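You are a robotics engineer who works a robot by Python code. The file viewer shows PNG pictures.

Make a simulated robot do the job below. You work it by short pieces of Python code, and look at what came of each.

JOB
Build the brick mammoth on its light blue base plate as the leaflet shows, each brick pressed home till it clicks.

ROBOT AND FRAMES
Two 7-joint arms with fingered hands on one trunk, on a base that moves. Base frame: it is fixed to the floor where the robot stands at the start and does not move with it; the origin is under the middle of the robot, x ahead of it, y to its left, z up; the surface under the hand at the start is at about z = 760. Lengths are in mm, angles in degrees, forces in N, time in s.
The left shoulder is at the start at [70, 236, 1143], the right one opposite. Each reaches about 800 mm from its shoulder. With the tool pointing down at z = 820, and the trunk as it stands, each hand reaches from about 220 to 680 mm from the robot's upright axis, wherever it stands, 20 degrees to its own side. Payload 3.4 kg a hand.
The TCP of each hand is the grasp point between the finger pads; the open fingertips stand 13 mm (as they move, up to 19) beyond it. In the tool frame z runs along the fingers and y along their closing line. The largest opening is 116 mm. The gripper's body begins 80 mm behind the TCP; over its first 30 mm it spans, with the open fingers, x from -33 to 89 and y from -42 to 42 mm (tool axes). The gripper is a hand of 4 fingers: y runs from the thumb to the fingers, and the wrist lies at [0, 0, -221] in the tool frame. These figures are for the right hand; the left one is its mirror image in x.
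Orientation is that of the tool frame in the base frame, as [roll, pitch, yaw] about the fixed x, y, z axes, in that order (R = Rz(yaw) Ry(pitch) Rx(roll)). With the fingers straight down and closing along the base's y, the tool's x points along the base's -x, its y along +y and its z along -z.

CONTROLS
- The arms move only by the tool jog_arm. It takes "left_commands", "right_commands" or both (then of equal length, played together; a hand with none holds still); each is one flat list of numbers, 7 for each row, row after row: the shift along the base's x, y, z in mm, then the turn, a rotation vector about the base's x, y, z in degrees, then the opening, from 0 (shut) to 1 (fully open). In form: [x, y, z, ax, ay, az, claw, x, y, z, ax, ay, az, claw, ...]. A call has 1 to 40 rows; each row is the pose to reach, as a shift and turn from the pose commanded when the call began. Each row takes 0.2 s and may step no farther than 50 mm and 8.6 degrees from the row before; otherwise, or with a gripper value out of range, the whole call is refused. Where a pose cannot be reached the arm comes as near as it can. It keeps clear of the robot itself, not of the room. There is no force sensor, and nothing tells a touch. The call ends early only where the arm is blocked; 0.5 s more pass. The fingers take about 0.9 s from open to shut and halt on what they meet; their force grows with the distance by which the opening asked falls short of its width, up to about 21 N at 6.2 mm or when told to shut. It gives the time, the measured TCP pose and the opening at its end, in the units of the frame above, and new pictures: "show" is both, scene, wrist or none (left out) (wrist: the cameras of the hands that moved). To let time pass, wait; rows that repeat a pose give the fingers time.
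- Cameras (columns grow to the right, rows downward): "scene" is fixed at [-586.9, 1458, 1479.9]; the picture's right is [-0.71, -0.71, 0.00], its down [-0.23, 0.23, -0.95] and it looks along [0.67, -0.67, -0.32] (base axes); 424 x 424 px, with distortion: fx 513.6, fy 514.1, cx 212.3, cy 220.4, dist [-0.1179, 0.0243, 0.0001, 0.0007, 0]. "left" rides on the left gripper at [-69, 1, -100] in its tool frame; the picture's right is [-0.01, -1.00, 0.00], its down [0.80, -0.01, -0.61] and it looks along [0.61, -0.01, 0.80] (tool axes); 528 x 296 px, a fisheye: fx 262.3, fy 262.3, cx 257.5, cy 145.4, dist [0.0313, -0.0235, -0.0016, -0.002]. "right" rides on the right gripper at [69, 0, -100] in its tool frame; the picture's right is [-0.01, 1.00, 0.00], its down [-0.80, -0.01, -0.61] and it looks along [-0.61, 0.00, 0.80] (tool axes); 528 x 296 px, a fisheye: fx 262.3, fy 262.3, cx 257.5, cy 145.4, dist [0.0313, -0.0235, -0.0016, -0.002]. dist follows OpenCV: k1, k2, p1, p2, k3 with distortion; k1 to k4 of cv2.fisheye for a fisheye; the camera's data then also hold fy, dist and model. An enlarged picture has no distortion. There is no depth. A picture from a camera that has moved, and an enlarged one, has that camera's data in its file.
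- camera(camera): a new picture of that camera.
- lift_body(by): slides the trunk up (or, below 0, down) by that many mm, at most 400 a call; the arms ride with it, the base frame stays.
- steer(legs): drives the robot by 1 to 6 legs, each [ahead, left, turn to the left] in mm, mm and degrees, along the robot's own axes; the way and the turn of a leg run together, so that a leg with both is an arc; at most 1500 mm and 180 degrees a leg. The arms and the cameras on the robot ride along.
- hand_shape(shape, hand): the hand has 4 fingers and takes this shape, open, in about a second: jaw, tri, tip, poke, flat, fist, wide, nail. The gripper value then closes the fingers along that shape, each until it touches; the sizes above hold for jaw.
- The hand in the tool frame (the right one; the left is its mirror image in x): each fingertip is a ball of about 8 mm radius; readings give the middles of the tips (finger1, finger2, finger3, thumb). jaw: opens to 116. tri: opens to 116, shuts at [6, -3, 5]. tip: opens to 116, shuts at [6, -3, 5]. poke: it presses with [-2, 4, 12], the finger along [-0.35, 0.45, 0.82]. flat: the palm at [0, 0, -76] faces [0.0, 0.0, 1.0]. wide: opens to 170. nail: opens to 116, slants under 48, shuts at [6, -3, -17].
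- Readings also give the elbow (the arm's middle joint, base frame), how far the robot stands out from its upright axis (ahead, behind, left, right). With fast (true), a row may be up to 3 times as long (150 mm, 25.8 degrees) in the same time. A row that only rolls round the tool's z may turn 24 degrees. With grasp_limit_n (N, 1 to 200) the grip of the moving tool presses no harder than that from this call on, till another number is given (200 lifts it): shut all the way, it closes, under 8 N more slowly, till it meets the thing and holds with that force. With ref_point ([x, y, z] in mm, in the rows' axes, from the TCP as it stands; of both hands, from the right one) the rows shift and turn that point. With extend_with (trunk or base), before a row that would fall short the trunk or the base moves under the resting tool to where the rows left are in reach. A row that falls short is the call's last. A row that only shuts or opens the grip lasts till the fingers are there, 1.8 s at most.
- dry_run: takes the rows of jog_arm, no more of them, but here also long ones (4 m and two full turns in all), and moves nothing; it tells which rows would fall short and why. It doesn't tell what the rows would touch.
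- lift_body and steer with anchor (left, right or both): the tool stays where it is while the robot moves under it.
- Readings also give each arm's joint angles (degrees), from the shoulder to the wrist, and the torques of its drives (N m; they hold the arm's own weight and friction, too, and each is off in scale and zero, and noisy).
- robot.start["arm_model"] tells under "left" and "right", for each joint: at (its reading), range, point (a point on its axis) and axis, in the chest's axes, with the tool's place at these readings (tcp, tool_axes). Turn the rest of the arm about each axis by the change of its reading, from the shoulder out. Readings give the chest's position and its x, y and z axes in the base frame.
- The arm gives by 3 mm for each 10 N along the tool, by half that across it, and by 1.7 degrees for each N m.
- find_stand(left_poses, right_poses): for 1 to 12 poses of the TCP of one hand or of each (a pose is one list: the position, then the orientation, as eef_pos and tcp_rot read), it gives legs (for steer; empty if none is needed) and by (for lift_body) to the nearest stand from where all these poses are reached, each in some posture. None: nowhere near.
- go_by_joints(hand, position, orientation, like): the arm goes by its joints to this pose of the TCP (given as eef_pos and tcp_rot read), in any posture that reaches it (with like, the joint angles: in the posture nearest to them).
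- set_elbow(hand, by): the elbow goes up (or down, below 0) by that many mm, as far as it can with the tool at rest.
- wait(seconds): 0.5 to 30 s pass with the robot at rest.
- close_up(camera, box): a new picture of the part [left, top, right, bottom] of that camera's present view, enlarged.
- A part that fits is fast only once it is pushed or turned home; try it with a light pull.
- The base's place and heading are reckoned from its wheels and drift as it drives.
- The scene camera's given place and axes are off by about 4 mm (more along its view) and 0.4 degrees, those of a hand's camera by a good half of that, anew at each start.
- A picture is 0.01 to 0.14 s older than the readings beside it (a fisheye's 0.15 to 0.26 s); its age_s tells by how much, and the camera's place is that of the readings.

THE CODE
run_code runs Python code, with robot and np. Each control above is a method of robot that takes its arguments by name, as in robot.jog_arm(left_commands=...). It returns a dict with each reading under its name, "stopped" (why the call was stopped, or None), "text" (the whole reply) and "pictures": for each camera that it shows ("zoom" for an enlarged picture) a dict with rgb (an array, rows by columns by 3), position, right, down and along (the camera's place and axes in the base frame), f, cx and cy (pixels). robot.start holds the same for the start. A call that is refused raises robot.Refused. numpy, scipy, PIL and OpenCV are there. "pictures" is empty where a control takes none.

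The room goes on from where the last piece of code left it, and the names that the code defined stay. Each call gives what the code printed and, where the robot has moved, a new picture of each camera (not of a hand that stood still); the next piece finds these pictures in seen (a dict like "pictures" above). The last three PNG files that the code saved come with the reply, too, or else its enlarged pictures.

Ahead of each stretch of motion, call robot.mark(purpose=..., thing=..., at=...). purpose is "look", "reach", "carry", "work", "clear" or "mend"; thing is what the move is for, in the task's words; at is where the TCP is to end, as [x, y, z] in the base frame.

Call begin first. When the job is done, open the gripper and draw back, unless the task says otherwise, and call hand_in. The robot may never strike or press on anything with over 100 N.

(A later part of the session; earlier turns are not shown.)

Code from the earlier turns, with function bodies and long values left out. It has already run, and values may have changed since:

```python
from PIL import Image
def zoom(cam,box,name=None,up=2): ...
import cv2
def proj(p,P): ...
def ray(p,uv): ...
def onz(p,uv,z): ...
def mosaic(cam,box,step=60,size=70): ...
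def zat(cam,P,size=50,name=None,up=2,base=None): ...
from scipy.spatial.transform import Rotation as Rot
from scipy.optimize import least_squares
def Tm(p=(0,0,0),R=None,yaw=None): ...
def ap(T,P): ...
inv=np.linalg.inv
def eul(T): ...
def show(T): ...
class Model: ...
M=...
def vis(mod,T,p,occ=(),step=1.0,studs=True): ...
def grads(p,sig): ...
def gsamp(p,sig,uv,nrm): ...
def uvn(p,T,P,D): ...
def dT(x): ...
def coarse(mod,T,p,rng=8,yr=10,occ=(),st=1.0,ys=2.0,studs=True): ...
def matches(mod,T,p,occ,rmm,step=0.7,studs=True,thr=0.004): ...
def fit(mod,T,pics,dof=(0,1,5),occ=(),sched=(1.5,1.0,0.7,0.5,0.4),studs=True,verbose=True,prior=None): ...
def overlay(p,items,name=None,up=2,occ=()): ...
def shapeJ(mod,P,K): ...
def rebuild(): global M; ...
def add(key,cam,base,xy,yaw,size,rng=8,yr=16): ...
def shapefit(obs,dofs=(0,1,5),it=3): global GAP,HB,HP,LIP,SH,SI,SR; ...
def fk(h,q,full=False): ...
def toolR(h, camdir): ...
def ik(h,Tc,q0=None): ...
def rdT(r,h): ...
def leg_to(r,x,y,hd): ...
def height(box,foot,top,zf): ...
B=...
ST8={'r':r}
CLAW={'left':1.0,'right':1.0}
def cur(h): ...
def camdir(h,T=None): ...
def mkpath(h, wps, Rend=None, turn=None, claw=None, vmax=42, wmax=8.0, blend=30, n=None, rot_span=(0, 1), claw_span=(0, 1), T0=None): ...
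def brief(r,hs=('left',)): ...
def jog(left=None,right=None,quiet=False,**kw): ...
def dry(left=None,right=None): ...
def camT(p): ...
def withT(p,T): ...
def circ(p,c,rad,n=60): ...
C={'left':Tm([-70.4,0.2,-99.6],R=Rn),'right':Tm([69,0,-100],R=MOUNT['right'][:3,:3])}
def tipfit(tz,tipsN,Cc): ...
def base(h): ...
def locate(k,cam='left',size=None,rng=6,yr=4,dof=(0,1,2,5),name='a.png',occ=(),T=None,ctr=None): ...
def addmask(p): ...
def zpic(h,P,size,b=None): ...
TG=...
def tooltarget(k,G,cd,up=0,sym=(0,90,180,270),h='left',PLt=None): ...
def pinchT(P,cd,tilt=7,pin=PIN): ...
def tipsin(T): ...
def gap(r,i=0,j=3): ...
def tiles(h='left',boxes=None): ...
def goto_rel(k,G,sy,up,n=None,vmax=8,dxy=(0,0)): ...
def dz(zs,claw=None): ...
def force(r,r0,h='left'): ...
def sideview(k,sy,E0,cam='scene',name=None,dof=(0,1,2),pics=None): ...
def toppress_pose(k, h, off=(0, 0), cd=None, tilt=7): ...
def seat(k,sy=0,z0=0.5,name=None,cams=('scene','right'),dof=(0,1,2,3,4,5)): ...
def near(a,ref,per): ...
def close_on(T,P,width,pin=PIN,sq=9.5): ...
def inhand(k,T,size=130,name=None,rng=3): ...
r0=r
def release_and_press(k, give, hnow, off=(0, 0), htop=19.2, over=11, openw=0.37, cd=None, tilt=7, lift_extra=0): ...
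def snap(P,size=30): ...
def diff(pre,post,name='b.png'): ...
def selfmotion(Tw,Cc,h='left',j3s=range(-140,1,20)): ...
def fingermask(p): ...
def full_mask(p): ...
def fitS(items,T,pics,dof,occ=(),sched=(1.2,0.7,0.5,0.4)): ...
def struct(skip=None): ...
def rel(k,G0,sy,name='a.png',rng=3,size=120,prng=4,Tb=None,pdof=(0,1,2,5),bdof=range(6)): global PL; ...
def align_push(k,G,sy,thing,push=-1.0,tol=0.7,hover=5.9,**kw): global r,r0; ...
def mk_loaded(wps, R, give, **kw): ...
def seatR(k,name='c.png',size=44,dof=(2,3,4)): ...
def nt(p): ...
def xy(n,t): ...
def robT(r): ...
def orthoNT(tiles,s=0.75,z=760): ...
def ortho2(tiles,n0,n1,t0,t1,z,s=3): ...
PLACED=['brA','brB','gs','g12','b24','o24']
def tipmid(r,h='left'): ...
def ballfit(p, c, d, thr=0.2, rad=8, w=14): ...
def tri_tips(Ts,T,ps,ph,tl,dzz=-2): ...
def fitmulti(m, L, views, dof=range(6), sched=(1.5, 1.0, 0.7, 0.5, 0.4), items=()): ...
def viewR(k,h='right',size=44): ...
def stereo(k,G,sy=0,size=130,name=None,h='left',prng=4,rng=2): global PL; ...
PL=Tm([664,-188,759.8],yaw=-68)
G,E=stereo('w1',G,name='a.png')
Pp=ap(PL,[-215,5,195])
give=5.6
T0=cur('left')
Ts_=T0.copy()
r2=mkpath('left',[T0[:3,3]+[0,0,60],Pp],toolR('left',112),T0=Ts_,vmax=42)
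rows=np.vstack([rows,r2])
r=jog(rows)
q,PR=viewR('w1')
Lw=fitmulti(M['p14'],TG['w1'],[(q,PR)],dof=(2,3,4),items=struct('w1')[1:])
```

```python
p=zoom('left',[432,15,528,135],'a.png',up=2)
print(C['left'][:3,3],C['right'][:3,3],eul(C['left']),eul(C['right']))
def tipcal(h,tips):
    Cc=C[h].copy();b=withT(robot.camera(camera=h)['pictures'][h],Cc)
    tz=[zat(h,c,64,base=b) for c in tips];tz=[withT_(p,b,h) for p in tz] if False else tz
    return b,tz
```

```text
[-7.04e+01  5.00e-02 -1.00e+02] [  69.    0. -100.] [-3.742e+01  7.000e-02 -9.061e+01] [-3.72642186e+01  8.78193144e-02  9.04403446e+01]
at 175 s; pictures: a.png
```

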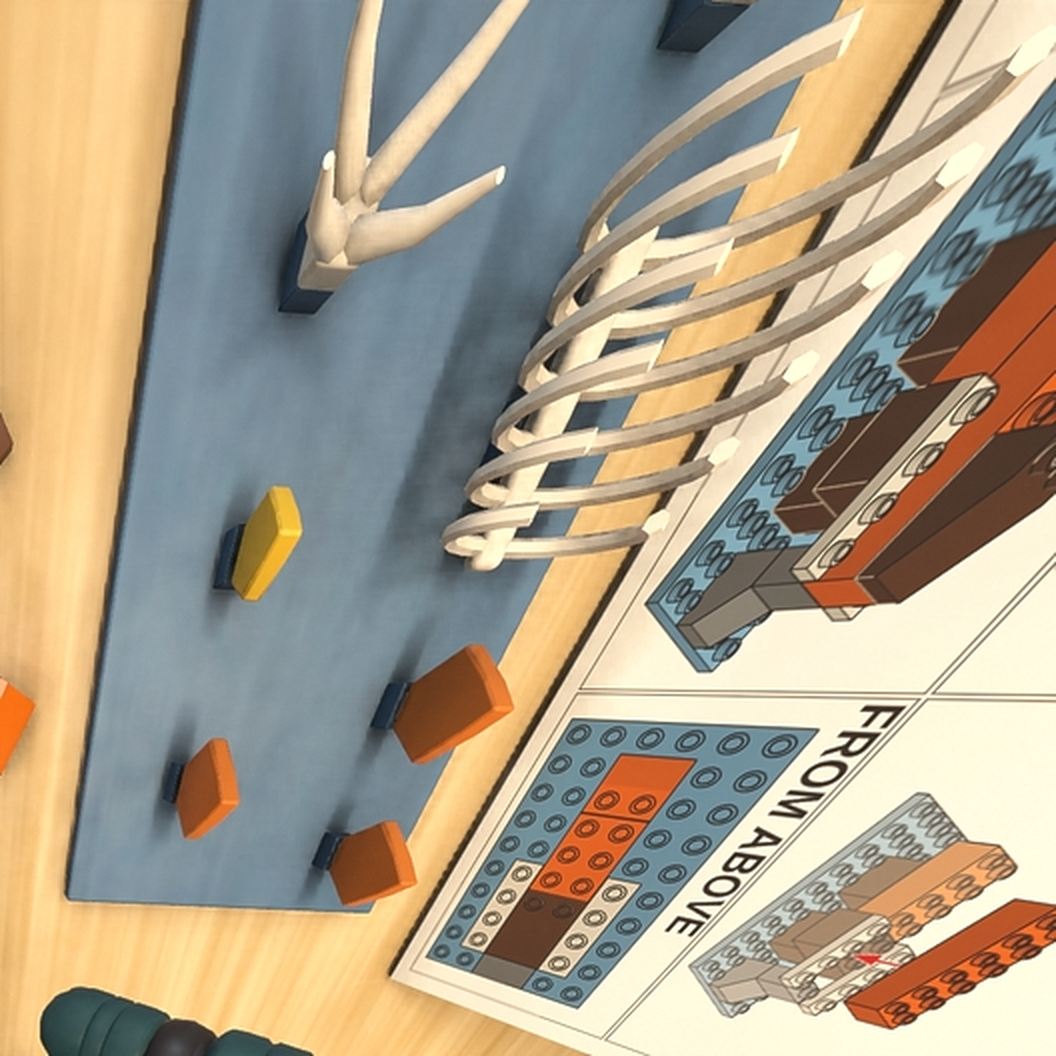

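```python
def tipcal(h,tips):
    Cc=C[h].copy();b0=robot.camera(camera=h)['pictures'][h];bT=withT(b0,Cc)
    tz=[zat(h,c,64,base=bT) for c in tips]
    tz=[withT(p,Cc@inv(camT(b0))@camT(p)) for p in tz]
    Rel=[inv(Cc)@camT(p) for p in tz]
    for it in range(4):
        ms=[]
        for p0,Q,c in zip(tz,Rel,tips):
            p=withT(p0,Cc@Q);uv=circ(p,c,8,120);ctr=proj(p,c)[0];n=uv-ctr;n/=np.linalg.norm(n,axis=1,keepdims=True)
            d=np.array([np.sign(c[1])*0.8*(1 if h=='left' else -1),-0.6]);ok=(n@d)>0.35
            w=24 if it==0 else 12
            o=np.linspace(-w,w,49);G_=gsamp(p,1.2,uv[:,None]+o[None,:,None]*n[:,None],n[:,None]);q=uv+o[G_.argmax(1)][:,None]*n
            ms.append((p0,Q,c,ok,q,n))
        def res(x):
            C1=Cc.copy();C1[:3,3]+=x[:3]
            return np.concatenate([((circ(withT(p0,C1@Q),c,8+x[3],120)-q)*n).sum(1)[ok] for p0,Q,c,ok,q,n in ms])
        s=least_squares(res,np.zeros(4),loss='soft_l1');Cc=Cc.copy();Cc[:3,3]+=s.x[:3]
        print(np.round(Cc[:3,3],2),'dr',round(s.x[3],2),round(np.std(s.fun),2))
    ims=[]
    for p0,Q,c in zip(tz,Rel,tips):
        im=p0['rgb'].copy()
        for u,v in circ(withT(p0,Cc@Q),c,8,60):cv2.circle(im,(int(u),int(v)),1,(255,255,0),-1)
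        ims.append(im)
    Image.fromarray(np.vstack([np.hstack(ims[:2]),np.hstack(ims[2:])])).save('a.png')
    return Cc
print(ST8['r']['right_fingertips'],ST8['r']['right_width'])
Cr=tipcal('right',np.array([[19,65.9,5],[-19,65.9,5],[-19,-65.9,5],[19,-65.9,5.]]))
Tw2=B['w2'][1];print(show(Tw2),nt(Tw2[:3,3]))
Rg=toolR('right',eul(Tw2)[2]-180);Pg=ap(Tw2,[8,0,-4]);Ph=Pg+[0,0,90]
print(robot.find_stand(right_poses=[list(Pg)+list(eul(Tm(R=Rg))),list(Ph)+list(eul(Tm(R=Rg)))])['text'])
for n_,t_,hd in[(330,-450,20.6),(330,-420,14.4),(350,-420,14.4),(300,-480,14.4),(350,-380,5),(370,-400,14.4)]:
    x,y=xy(n_,t_)[:2];Tc=inv(Tm([x,y,1142],yaw=hd));out=[]
    for P_ in(Pg,Ph,Pg+[0,0,200]):
        q_,e,mg=ik('right',Tc@Tm(P_,R=Rg),ST8['r']['right_joint angles']);E_,pts=fk('right',q_,True);el=ap(inv(Tc),pts[3])
        out.append((np.round(q_).tolist(),round(e,1),np.round(nt(el)).tolist(),round(el[2])))
    print(n_,t_,hd,round(x),round(y));[print('   ',o) for o in out]
```

```text
[[18.9, 66.9, 5.0], [-19.5, 65.5, 5.4], [-19.5, -65.9, 5.0], [20.3, -66.2, 4.8]] 115.5
[ 70.77  -0.17 -99.44] dr 0.52 10.89
[  71.95   -0.22 -101.76] dr -0.29 3.79
[  72.     -0.22 -101.72] dr -0.22 3.13
[  72.     -0.22 -101.71] dr -0.21 3.23
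([1142.42, -530.44, 759.0], [0.0, 0.0, 68.15]) [ 883. -898.]
legs: [[300.0, -225.0, 0.0]]
by: 0.0
330 -450 20.6 467 -305
    ([66.0, 44.0, -77.0, 43.0, -99.0, 75.0, 41.0], np.float64(0.0), [597.0, -857.0], 1059)
    ([76.0, 51.0, -80.0, 55.0, -97.0, 84.0, 46.0], np.float64(0.0), [585.0, -884.0], 1100)
    ([92.0, 53.0, -87.0, 58.0, -92.0, 95.0, 47.0], np.float64(0.0), [584.0, -889.0], 1151)
330 -420 14.4 457 -277
    ([71.0, 23.0, -78.0, 11.0, -98.0, 73.0, 24.0], np.float64(7.8), [612.0, -770.0], 1064)
    ([79.0, 34.0, -80.0, 32.0, -98.0, 84.0, 34.0], np.float64(0.0), [594.0, -818.0], 1100)
    ([92.0, 36.0, -85.0, 36.0, -94.0, 95.0, 36.0], np.float64(0.0), [591.0, -828.0], 1152)
350 -420 14.4 475 -270
    ([69.0, 33.0, -80.0, 30.0, -98.0, 75.0, 33.0], np.float64(0.0), [606.0, -815.0], 1061)
    ([77.0, 43.0, -80.0, 47.0, -98.0, 85.0, 40.0], np.float64(0.0), [588.0, -850.0], 1098)
    ([92.0, 44.0, -86.0, 49.0, -93.0, 95.0, 41.0], np.float64(0.0), [586.0, -857.0], 1151)
300 -480 14.4 450 -344
    ([72.0, 16.0, -80.0, 11.0, -98.0, 73.0, 31.0], np.float64(13.4), [593.0, -801.0], 1065)
    ([78.0, 21.0, -68.0, 21.0, -111.0, 86.0, 35.0], np.float64(0.0), [592.0, -826.0], 1098)
    ([92.0, 26.0, -83.0, 28.0, -96.0, 95.0, 38.0], np.float64(0.0), [588.0, -843.0], 1153)
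350 -380 5 461 -233
    ([73.0, 16.0, -83.0, 11.0, -96.0, 71.0, 22.0], np.float64(34.5), [588.0, -744.0], 1067)
    ([82.0, 17.0, -83.0, 11.0, -96.0, 81.0, 22.0], np.float64(19.8), [595.0, -748.0], 1107)
    ([92.0, 17.0, -78.0, 11.0, -102.0, 93.0, 21.0], np.float64(16.7), [597.0, -749.0], 1158)
370 -400 14.4 487 -244
    ([67.0, 40.0, -77.0, 39.0, -99.0, 75.0, 34.0], np.float64(0.0), [603.0, -822.0], 1059)
    ([76.0, 48.0, -80.0, 52.0, -97.0, 85.0, 40.0], np.float64(0.0), [588.0, -849.0], 1099)
    ([92.0, 50.0, -87.0, 54.0, -92.0, 95.0, 41.0], np.float64(0.0), [587.0, -855.0], 1151)
at 175 s; pictures: scene, a.png
```

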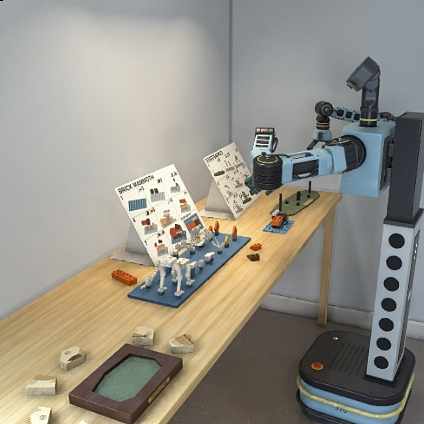

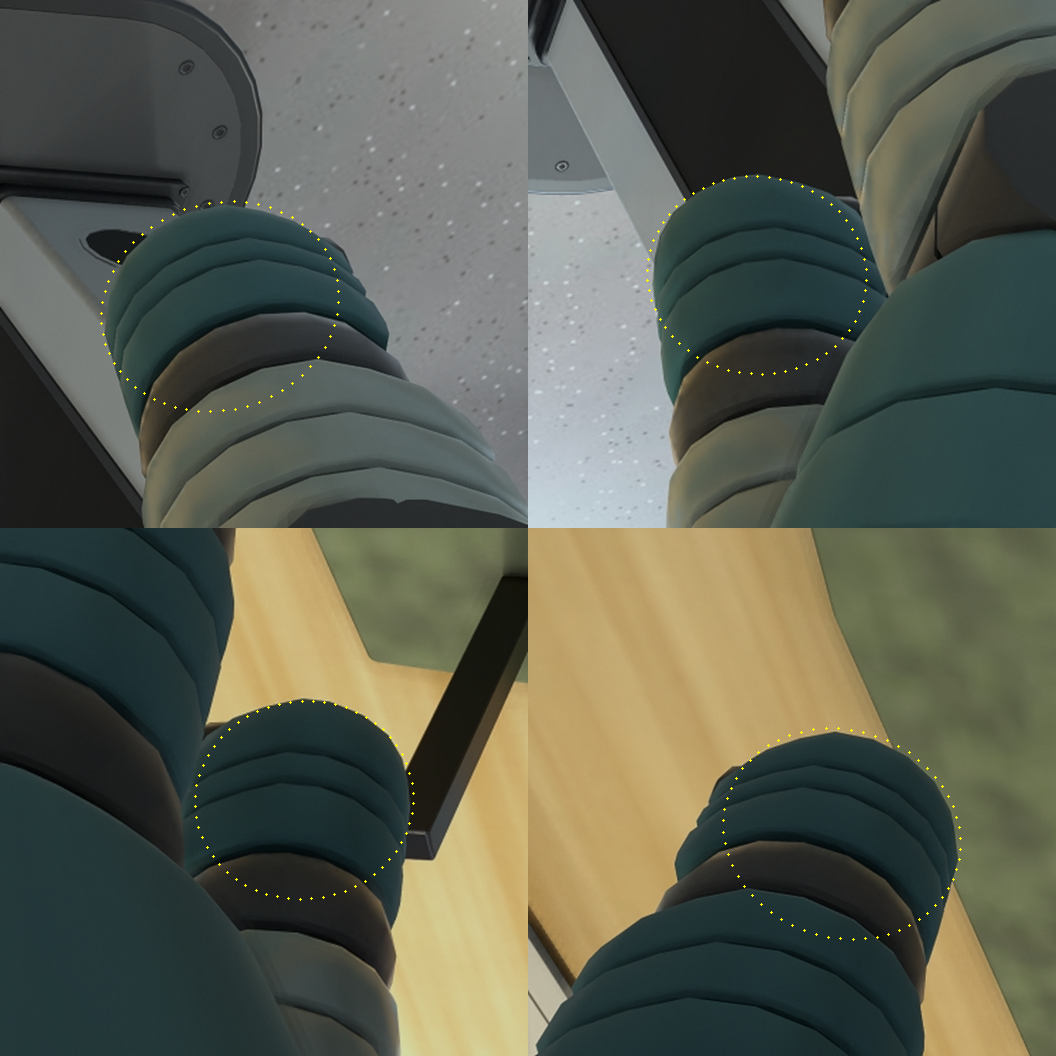

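```python
C['right']=Cr
robot.mark(purpose='reach',thing='second white 1x4 plate',at=list(Pg))
ST8['r']=robot.hand_shape(shape='nail',hand='right');CLAW['right']=1.0
r=ST8['r'];Pr=ap(robT(r),[480,-440,985]);print(Pr,nt(Pr))
rows=mkpath('right',[Pr],toolR('right',eul(Tw2)[2]-180-6.2),claw=0.22);dry(right=rows)
r=jog(right=rows);print(r['stands out'],r['right_elbow'],nt(np.array(r['right_elbow'])))
b=base('right');Image.fromarray(cv2.resize(b['rgb'],None,fx=2.5,fy=2.5,interpolation=cv2.INTER_CUBIC)).save('b.png')
p=zpic('right',Tw2[:3,3],70,b);overlay(p,[(M['p14'],Tw2)],'a.png')
```

```text
[ 843.94346769 -563.00544506  985.        ] [ 592. -824.]
every row is in reach
right fingertips at the last pose, as now bent (base frame): [[776.0, -550.0, 980.0], [794.0, -516.0, 980.0], [911.0, -578.0, 980.0], [893.0, -612.0, 980.0]]
right [842.8, -564.3, 986.1] [179.7, -0.1, -118.2] w 28.0 q [84.8, 71.4, -71.8, 85.9, -92.6, 103.2, 56.4] tips [[19.2, 22.0, -17.5], [-19.0, 22.3, -18.2], [-18.3, -22.2, -17.9], [19.4, -20.8, -17.8]]
t 177.8 stopped None chest [273.3, -253.5, 1142.1]
[553.0, 263.0, 518.0, 549.0] [567.2, -682.1, 1139.7] [ 291. -838.]
at 178 s; pictures: scene, right, b.png, a.png
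```

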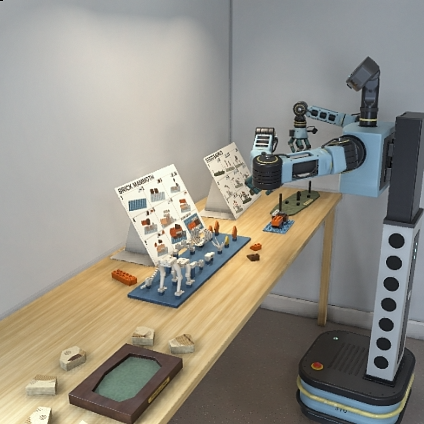

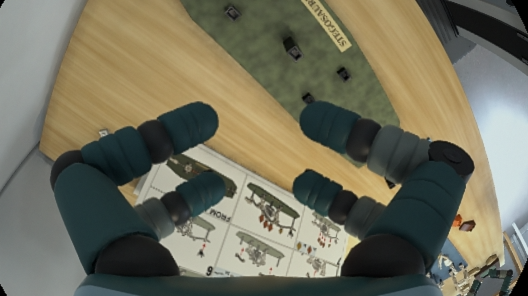

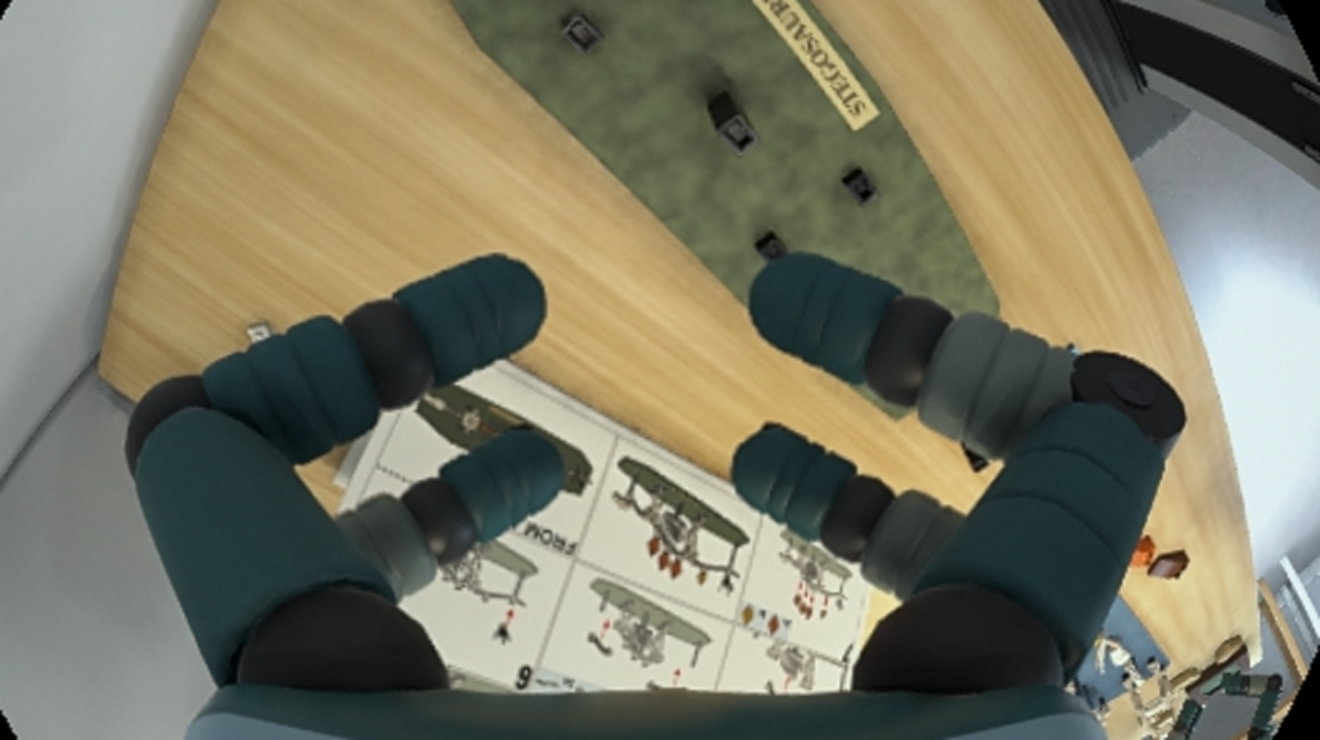

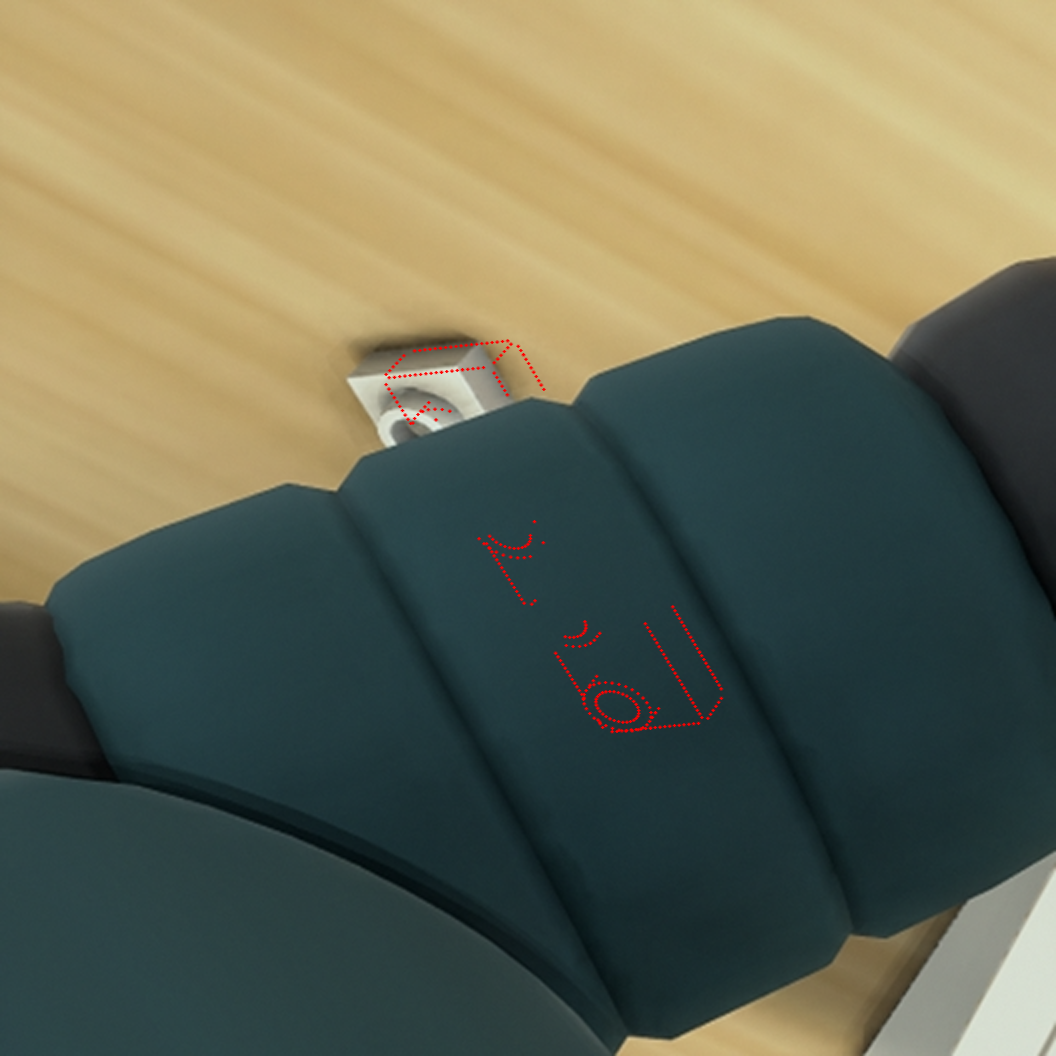

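```python
for uv in[(40,150),(60,80),(85,10),(200,144)]:print(uv,np.round(nt(onz(b,uv,760))))
x,y=xy(352,-430)[:2];leg=leg_to(ST8['r'],x,y,20.6);print(x,y,leg)
r=robot.steer(legs=[leg]);ST8['r']=r;print(r['stopped'],r['robot x, y, heading'],r['right_eef_pos'],nt(np.array(r['right_eef_pos'])),r['left_eef_pos'],r['stands out'])
b=base('right');Image.fromarray(cv2.resize(b['rgb'],None,fx=2.5,fy=2.5,interpolation=cv2.INTER_CUBIC)).save('b.png')
T=locate('w2','right',rng=14,yr=6,size=90,name='a.png')
```

```text
Traceback (most recent call last):
  File "code148", line 1, in <module>
    for uv in[(40,150),(60,80),(85,10),(200,144)]:print(uv,np.round(nt(onz(b,uv,760))))
                                                                    ~~^^^^^^^^^^^^^^^
  File "code99", line 4, in nt
    def nt(p):return np.round([np.dot(p[:2],NV),np.dot(p[:2],TV)])
                               ~~~~~~^^^^^^^^^^
ValueError: shapes (1,3) and (2,) not aligned: 3 (dim 1) != 2 (dim 0)
at 178 s; pictures: none, as the robot has not moved
```

```python
for uv in[(40,150),(60,80),(85,10),(200,144)]:print(uv,np.round(nt(onz(b,uv,760)[0])))
edge=[nt(onz(b,uv,760)[0])[1] for uv in[(60,80),(85,10)]];assert max(edge)<-1015,edge
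x,y=xy(352,-430)[:2];leg=leg_to(ST8['r'],x,y,20.6);print(x,y,leg)
r=robot.steer(legs=[leg]);ST8['r']=r;print(r['stopped'],r['robot x, y, heading'],r['right_eef_pos'],nt(np.array(r['right_eef_pos'])),r['left_eef_pos'],r['stands out'])
b=base('right');Image.fromarray(cv2.resize(b['rgb'],None,fx=2.5,fy=2.5,interpolation=cv2.INTER_CUBIC)).save('b.png')
T=locate('w2','right',rng=14,yr=6,size=90,name='a.png')
```

```text
(40, 150) [ 1022. -1040.]
(60, 80) [  828. -1032.]
(85, 10) [  701. -1035.]
(200, 144) [ 781. -780.]
480.78486539414035 -278.65734012930346 [194.75253844297004, -84.96390718821215, 6.200000000000001]
None [485.6, -278.3, 20.4] [1086.6, -527.4, 987.5] [ 832. -876.] [771.3, 25.5, 954.4] [550.0, 263.0, 519.0, 548.0]
fit ([1140.1, -531.92, 763.83], [0.0, 0.0, 68.17]) n 527 med px 0.34
at 180 s; pictures: scene, right, left, b.png, a.png
```

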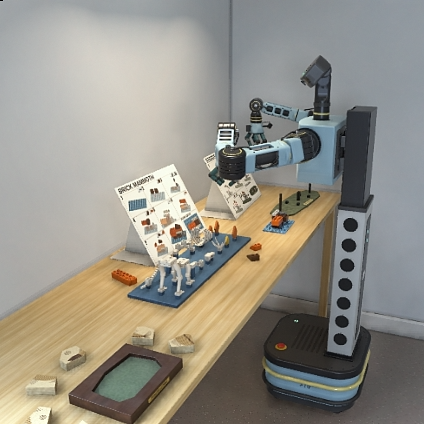

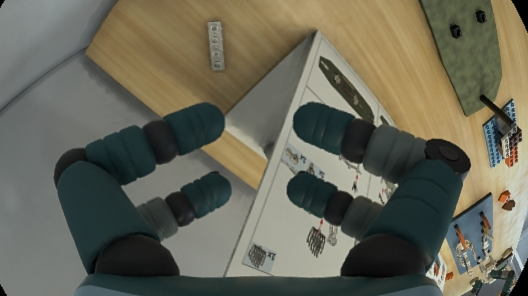

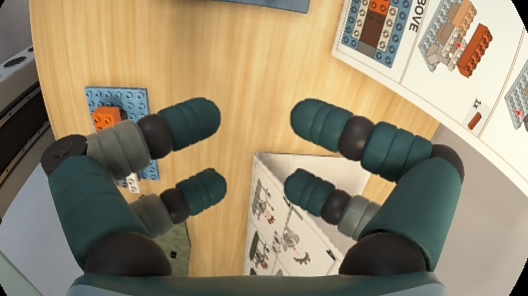

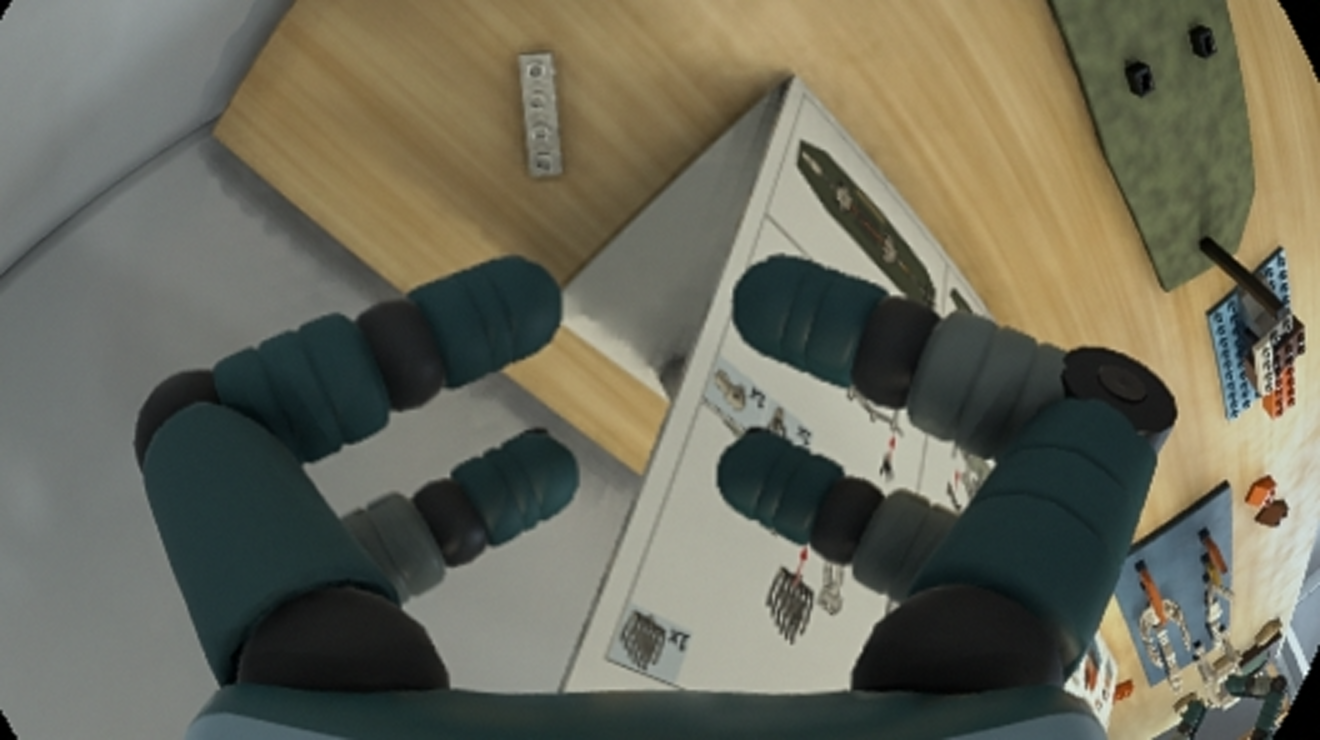

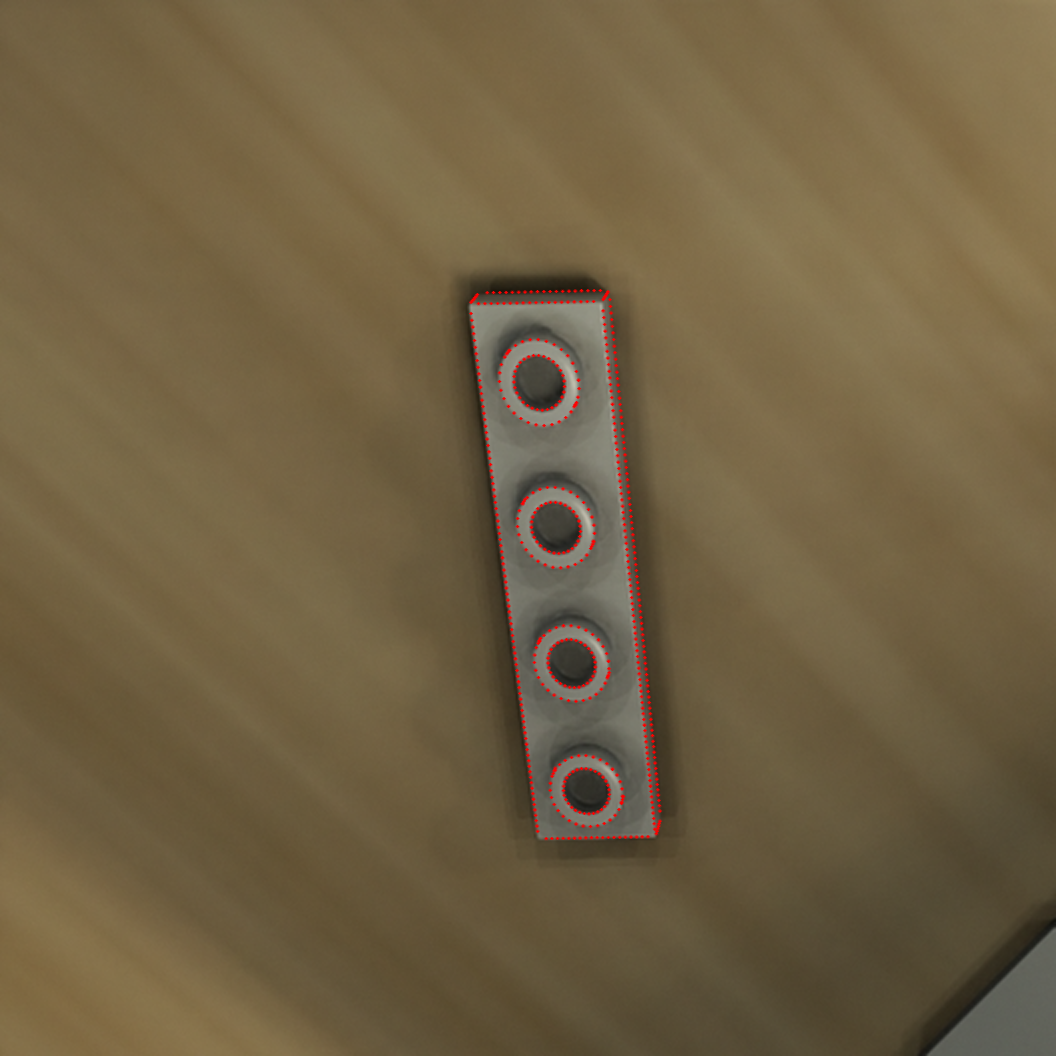

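```python
B['w2'][1]=T;Tw2=T
zt=762
c0=onz(b,(317.2,30.0),zt+2)[0];c1=onz(b,(225.2,116),zt)[0];print('front',nt(c0),'stand back',nt(c1),'piece',nt(T[:3,3]))
u=(c1-c0)[:2];u/=np.linalg.norm(u);print('edge dir',np.degrees(np.arctan2(u[1],u[0])));v=np.array([-u[1],u[0]])
for uv in[(300,62),(275,140),(258,188),(226,275)]:
    d=np.ravel(ray(b,uv));o=b['position'];s=((c0[:2]-o[:2])@v)/(d[:2]@v);P=o+s*d;print(uv,nt(P),round(P[2]),round(float((P[:2]-c0[:2])@u)))
Rg=toolR('right',eul(T)[2]-180);Tg=Tm(ap(T,[8,0,0])*[1,1,0]+[0,0,757],R=Rg)
for nm,pt in[('knuckle far +y',[-19,56,-45]),('knuckle near +y',[19,56,-45]),('kn far -y',[-19,-56,-45]),('body',[-33,42,-100]),('tcp',[0,0,0])]:
    P=ap(Tg,pt);print(nm,nt(P),round(P[2]),'dist to edge plane',round(float(-(P[:2]-c0[:2])@v),1),'along',round(float((P[:2]-c0[:2])@u)))
p=zoom('right',[200,10,340,150],'a.png')
```

```text
front [ 775. -828.] stand back [ 950. -819.] piece [ 880. -899.]
edge dir 23.586375835610408
(300, 62) [ 814. -826.] 810 39
(275, 140) [ 861. -823.] 910 87
(258, 188) [ 882. -822.] 951 108
(226, 275) [ 914. -821.] 1012 139
knuckle far +y [ 857. -841.] 802 dist to edge plane 17.6 along 81
knuckle near +y [ 831. -869.] 802 dist to edge plane 44.3 along 54
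kn far -y [ 940. -917.] 802 dist to edge plane 97.4 along 160
body [ 877. -840.] 857 dist to edge plane 17.7 along 101
tcp [ 885. -893.] 757 dist to edge plane 70.8 along 107
at 180 s; pictures: a.png
```

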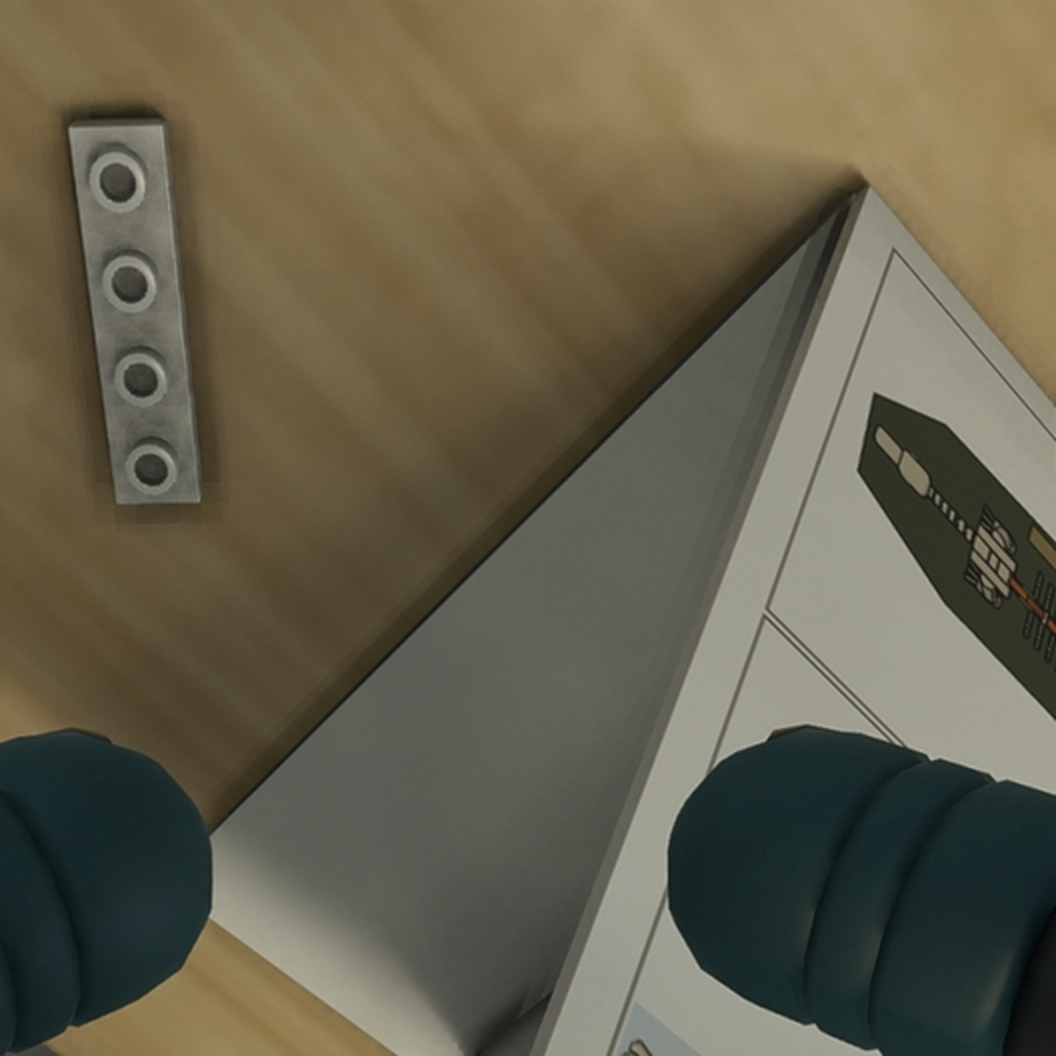

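```python
Pg=Tg[:3,3].copy();out=-np.r_[v,0]
robot.mark(purpose='reach',thing='second white 1x4 plate',at=list(Pg))
wps=[Pg*[1,1,0]+out*22-np.r_[u,0]*15+[0,0,930],Pg*[1,1,0]+out*20+[0,0,818],Pg*[1,1,0]+[0,0,790]]
rows=mkpath('right',wps,Rg,vmax=32,blend=20,rot_span=(0,0.5));dry(right=rows)
r=jog(right=rows)
def tipsin(T,h='left'):print('tips in brick frame',np.round(ap(inv(T)@cur(h),np.array(ST8['r'][h+'_fingertips'])),1).tolist())
T=locate('w2','right',rng=6,yr=3,size=200,name='a.png');T=locate('w2','right',T=T,rng=0,size=200,name='a.png',dof=range(6));tipsin(T,'right');print(r['chest axes'])
```

```text
every row is in reach
right fingertips at the last pose, as now bent (base frame): [[1119.0, -534.0, 806.0], [1133.0, -499.0, 806.0], [1173.0, -514.0, 806.0], [1158.0, -550.0, 806.0]]
right [1147.6, -524.8, 787.4] [179.9, 0.0, -111.7] w 25.9 q [66.8, 55.8, -77.2, 59.0, -97.7, 77.7, 44.4] tips [[19.2, 21.1, -17.8], [-20.0, 21.0, -17.7], [-18.8, -20.8, -18.6], [19.4, -20.8, -17.8]]
t 182.0 stopped None chest [489.3, -274.6, 1142.6]
fit ([1144.49, -533.78, 762.37], [0.0, 0.0, 68.43]) n 448 med px 0.32
fit ([1144.5, -533.87, 762.41], [-0.4, 0.16, 68.42]) n 457 med px 0.33
tips in brick frame [[-9.7, 21.3, 42.9], [29.5, 21.1, 43.0], [28.2, -20.7, 43.5], [-10.0, -20.6, 42.6]]
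[[0.9385, 0.3452, -0.0027], [-0.3452, 0.9385, 0.0006], [0.0028, 0.0004, 1.0]]
at 182 s; pictures: scene, right, left, a.png
```

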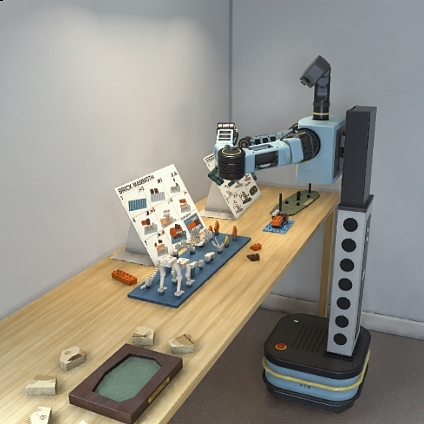

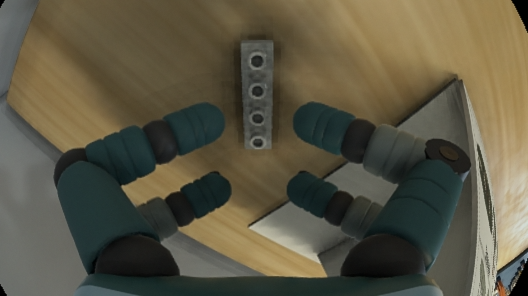

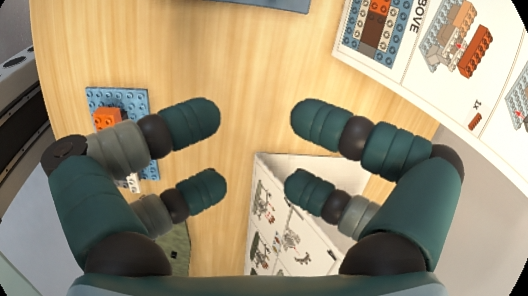

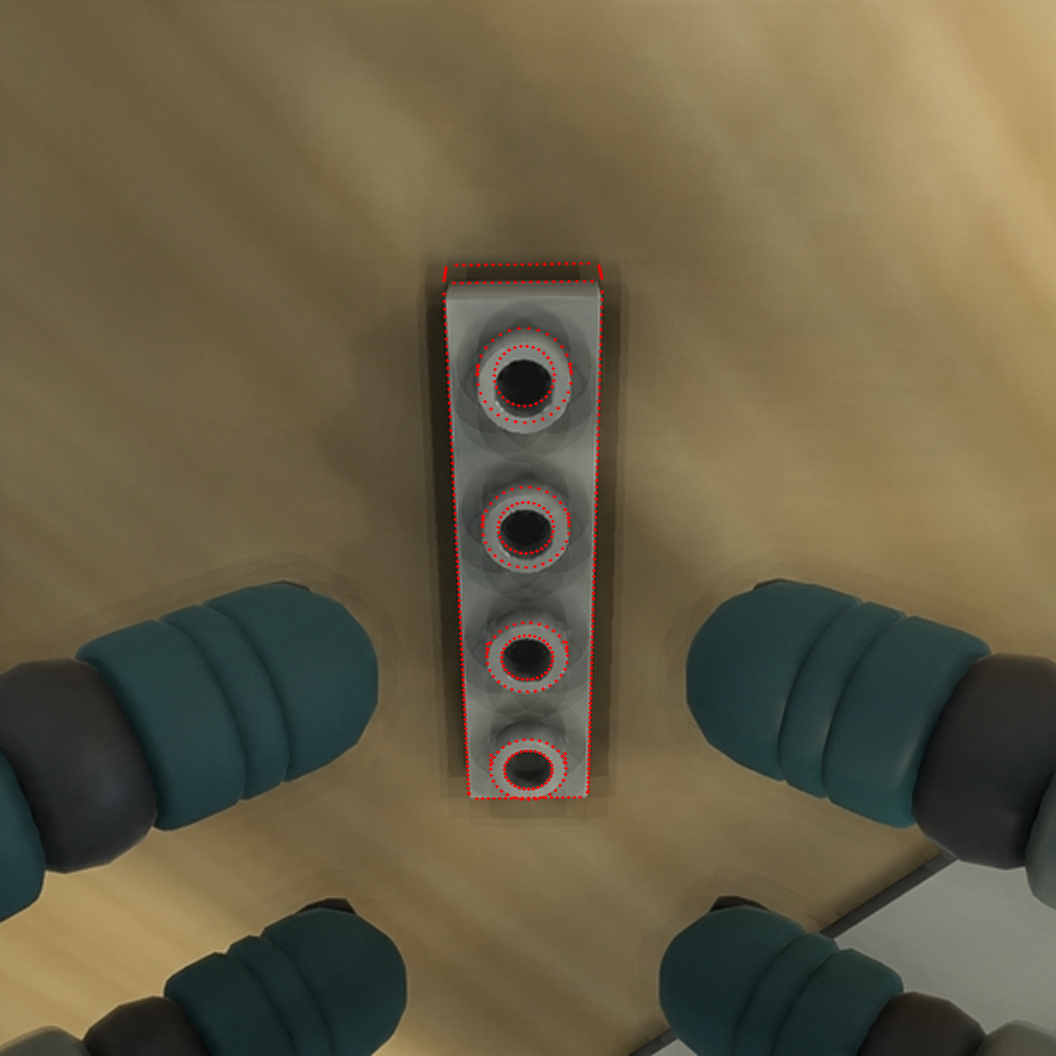

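```python
for z0 in(757,759,760.5):
    T0=T.copy();T0[2,3]=z0;T0=Tm(T0[:3,3],yaw=68.4)
    T1=locate('w2','right',T=T0,rng=4,yr=1,size=150,name=None,dof=(0,1,5));T1=locate('w2','right',T=T1,rng=0,size=150,name='a.png',dof=range(6))
tipsin(T1,'right')
```

```text
fit ([1145.72, -530.66, 757.0], [0.0, 0.0, 69.1]) n 405 med px 0.86
fit ([1145.01, -532.47, 760.52], [-0.05, 1.19, 68.43]) n 480 med px 0.45
fit ([1145.32, -531.49, 759.0], [0.0, 0.0, 68.48]) n 497 med px 0.63
fit ([1145.01, -532.47, 760.51], [-0.06, 1.17, 68.43]) n 481 med px 0.46
fit ([1145.04, -532.32, 760.5], [0.0, 0.0, 68.42]) n 489 med px 0.56
fit ([1145.01, -532.47, 760.51], [-0.04, 1.19, 68.43]) n 480 med px 0.45
tips in brick frame [[-12.0, 21.5, 44.5], [27.2, 21.3, 45.2], [25.9, -20.5, 46.0], [-12.3, -20.4, 44.4]]
at 182 s; pictures: a.png
```

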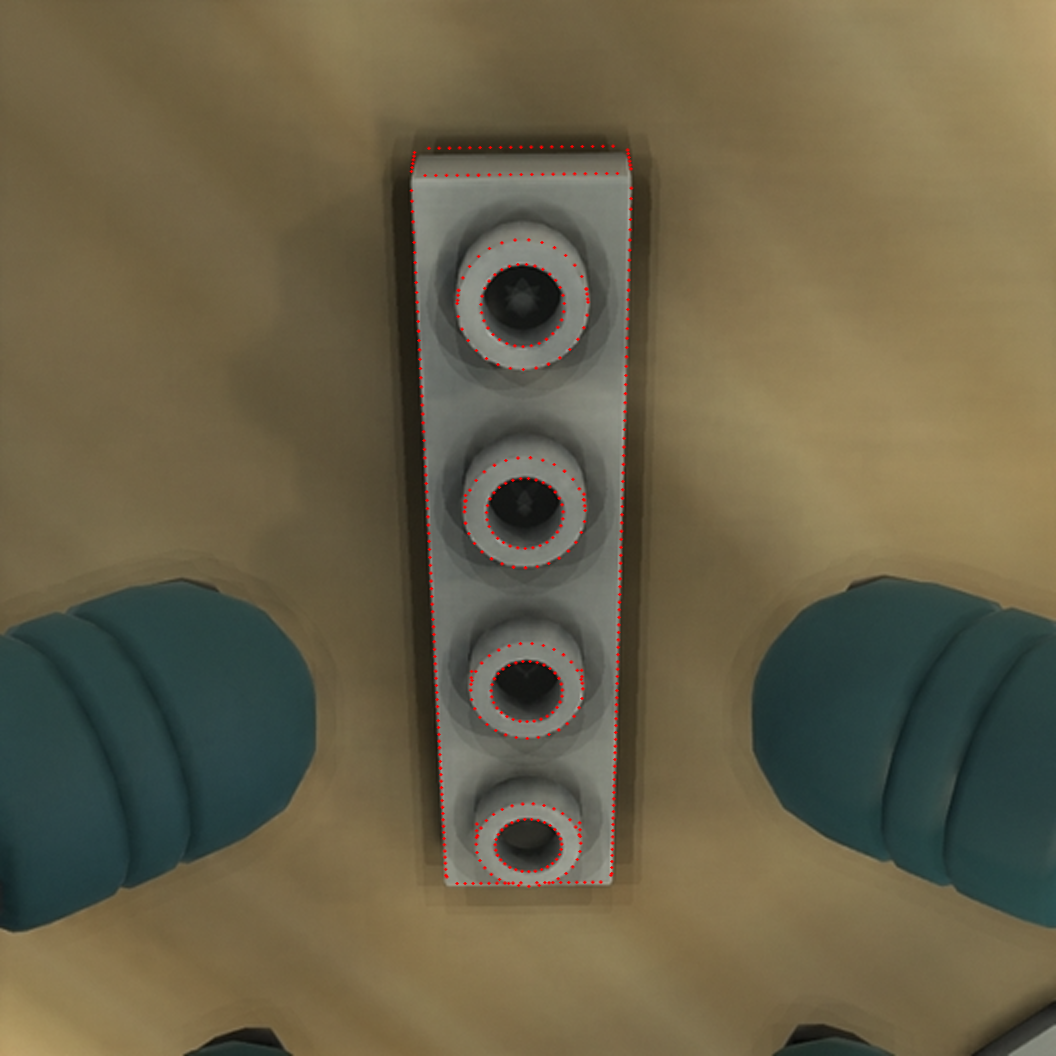

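```python
B['w2'][1]=Tm(T1[:3,3],yaw=eul(T1)[2]);T=B['w2'][1]
d=T[:3,:3]@np.array([0,-0.4,-32.5]);robot.mark(purpose='reach',thing='second white 1x4 plate',at=list(cur('right')[:3,3]+d))
r=jog(right=mkpath('right',[cur('right')[:3,3]+d],None,n=4,claw=24/116))
T1=locate('w2','right',T=T,rng=2,yr=1,size=170,name='a.png',dof=range(6));tipsin(T1,'right')
T2=locate('w2','right',T=T,rng=2,yr=1,size=170,name=None);tipsin(T2,'right')
```

```text
right [1147.2, -523.5, 754.9] [179.8, 0.0, -111.7] w 23.9 q [63.9, 53.1, -77.6, 54.8, -97.7, 74.0, 42.9] tips [[18.8, 20.5, -17.3], [-18.7, 19.5, -16.5], [-18.9, -20.5, -17.3], [19.0, -19.5, -18.1]]
t 183.1 stopped None chest [489.4, -274.6, 1142.6]
fit ([1146.05, -531.95, 758.72], [-0.23, 0.73, 68.33]) n 495 med px 0.39
tips in brick frame [[-10.7, 22.5, 13.5], [26.8, 21.4, 13.2], [27.0, -18.6, 13.7], [-10.9, -17.6, 14.0]]
fit ([1146.23, -531.42, 758.11], [0.0, 0.0, 68.34]) n 502 med px 0.55
tips in brick frame [[-11.1, 22.5, 14.2], [26.4, 21.5, 13.4], [26.6, -18.5, 14.0], [-11.3, -17.5, 14.8]]
at 183 s; pictures: scene, right, a.png
```

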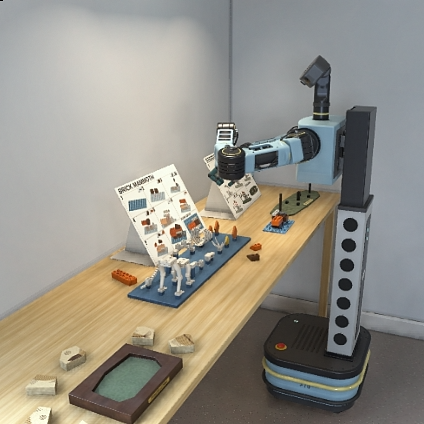

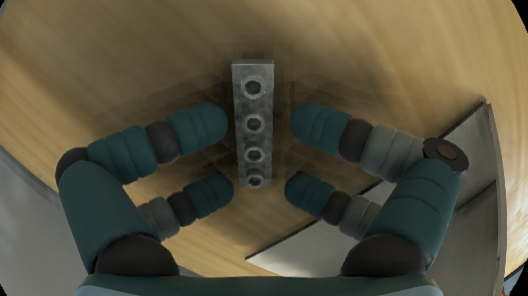

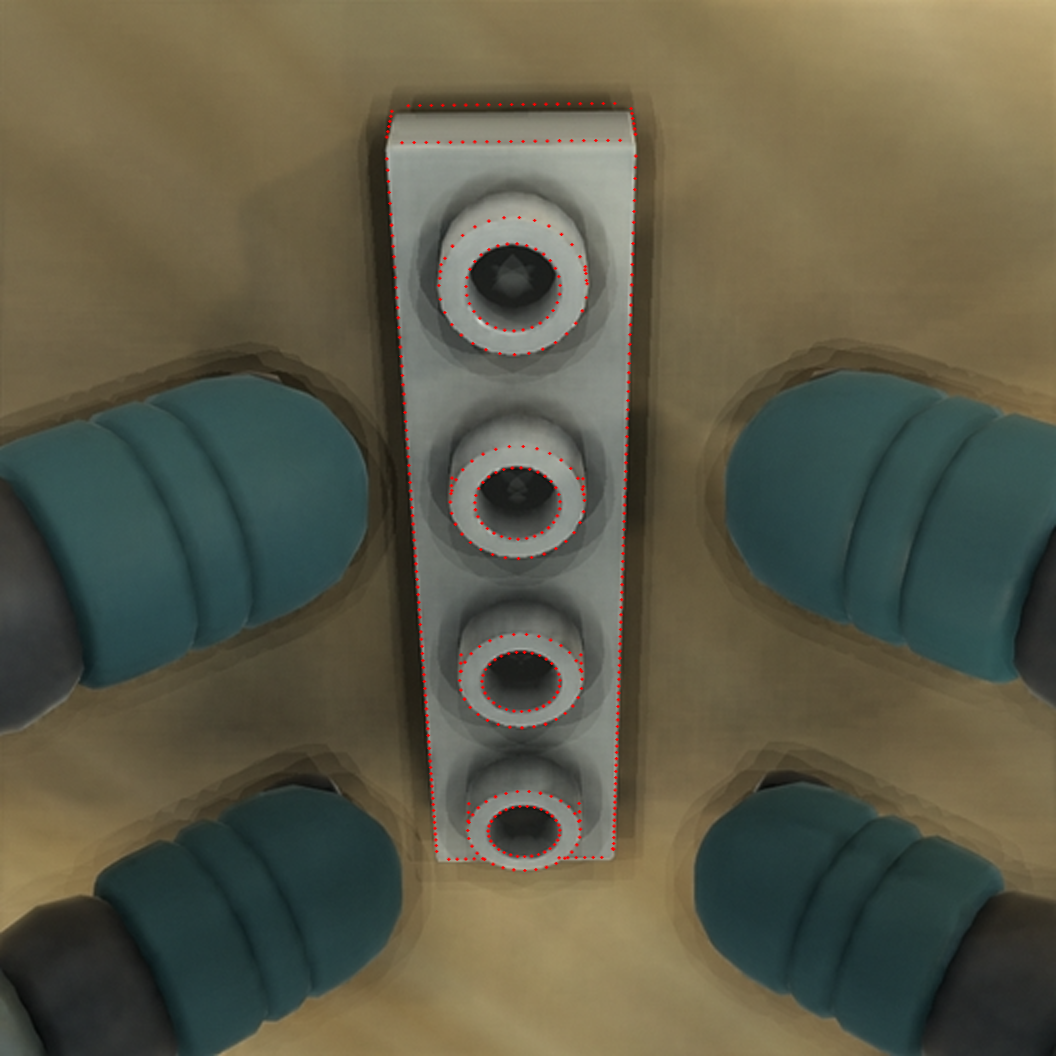

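```python
d=list(T[:3,:3]@np.array([0,-1.9,0.4]))
r=jog(right=[d+[0,0,0,CLAW['right']*0.85],d+[0,0,0,0],d+[0,0,0,0]],grasp_limit_n=8)
T1=locate('w2','right',T=T1,rng=2,yr=1,size=170,name='a.png',dof=range(6));tipsin(T1,'right');G0=inv(cur('right'))@T1;print(show(G0))
```

```text
right [1147.5, -524.4, 755.3] [179.9, 0.1, -111.7] w 6.6 q [64.0, 52.8, -77.6, 54.2, -97.7, 74.0, 42.6] tips [[18.6, 10.6, -18.7], [-18.6, 11.2, -17.9], [-18.5, -10.8, -17.9], [18.8, -10.2, -17.7]]
t 184.8 stopped None chest [489.1, -274.5, 1142.6]
fit ([1144.39, -532.65, 760.78], [-0.05, 0.69, 68.45]) n 328 med px 0.48
tips in brick frame [[-9.9, 10.7, 13.1], [27.3, 11.2, 12.8], [27.1, -10.8, 12.8], [-10.2, -10.1, 12.0]]
([8.81, -0.15, -5.5], [179.85, -0.79, 179.85])
at 185 s; pictures: scene, right, a.png
```

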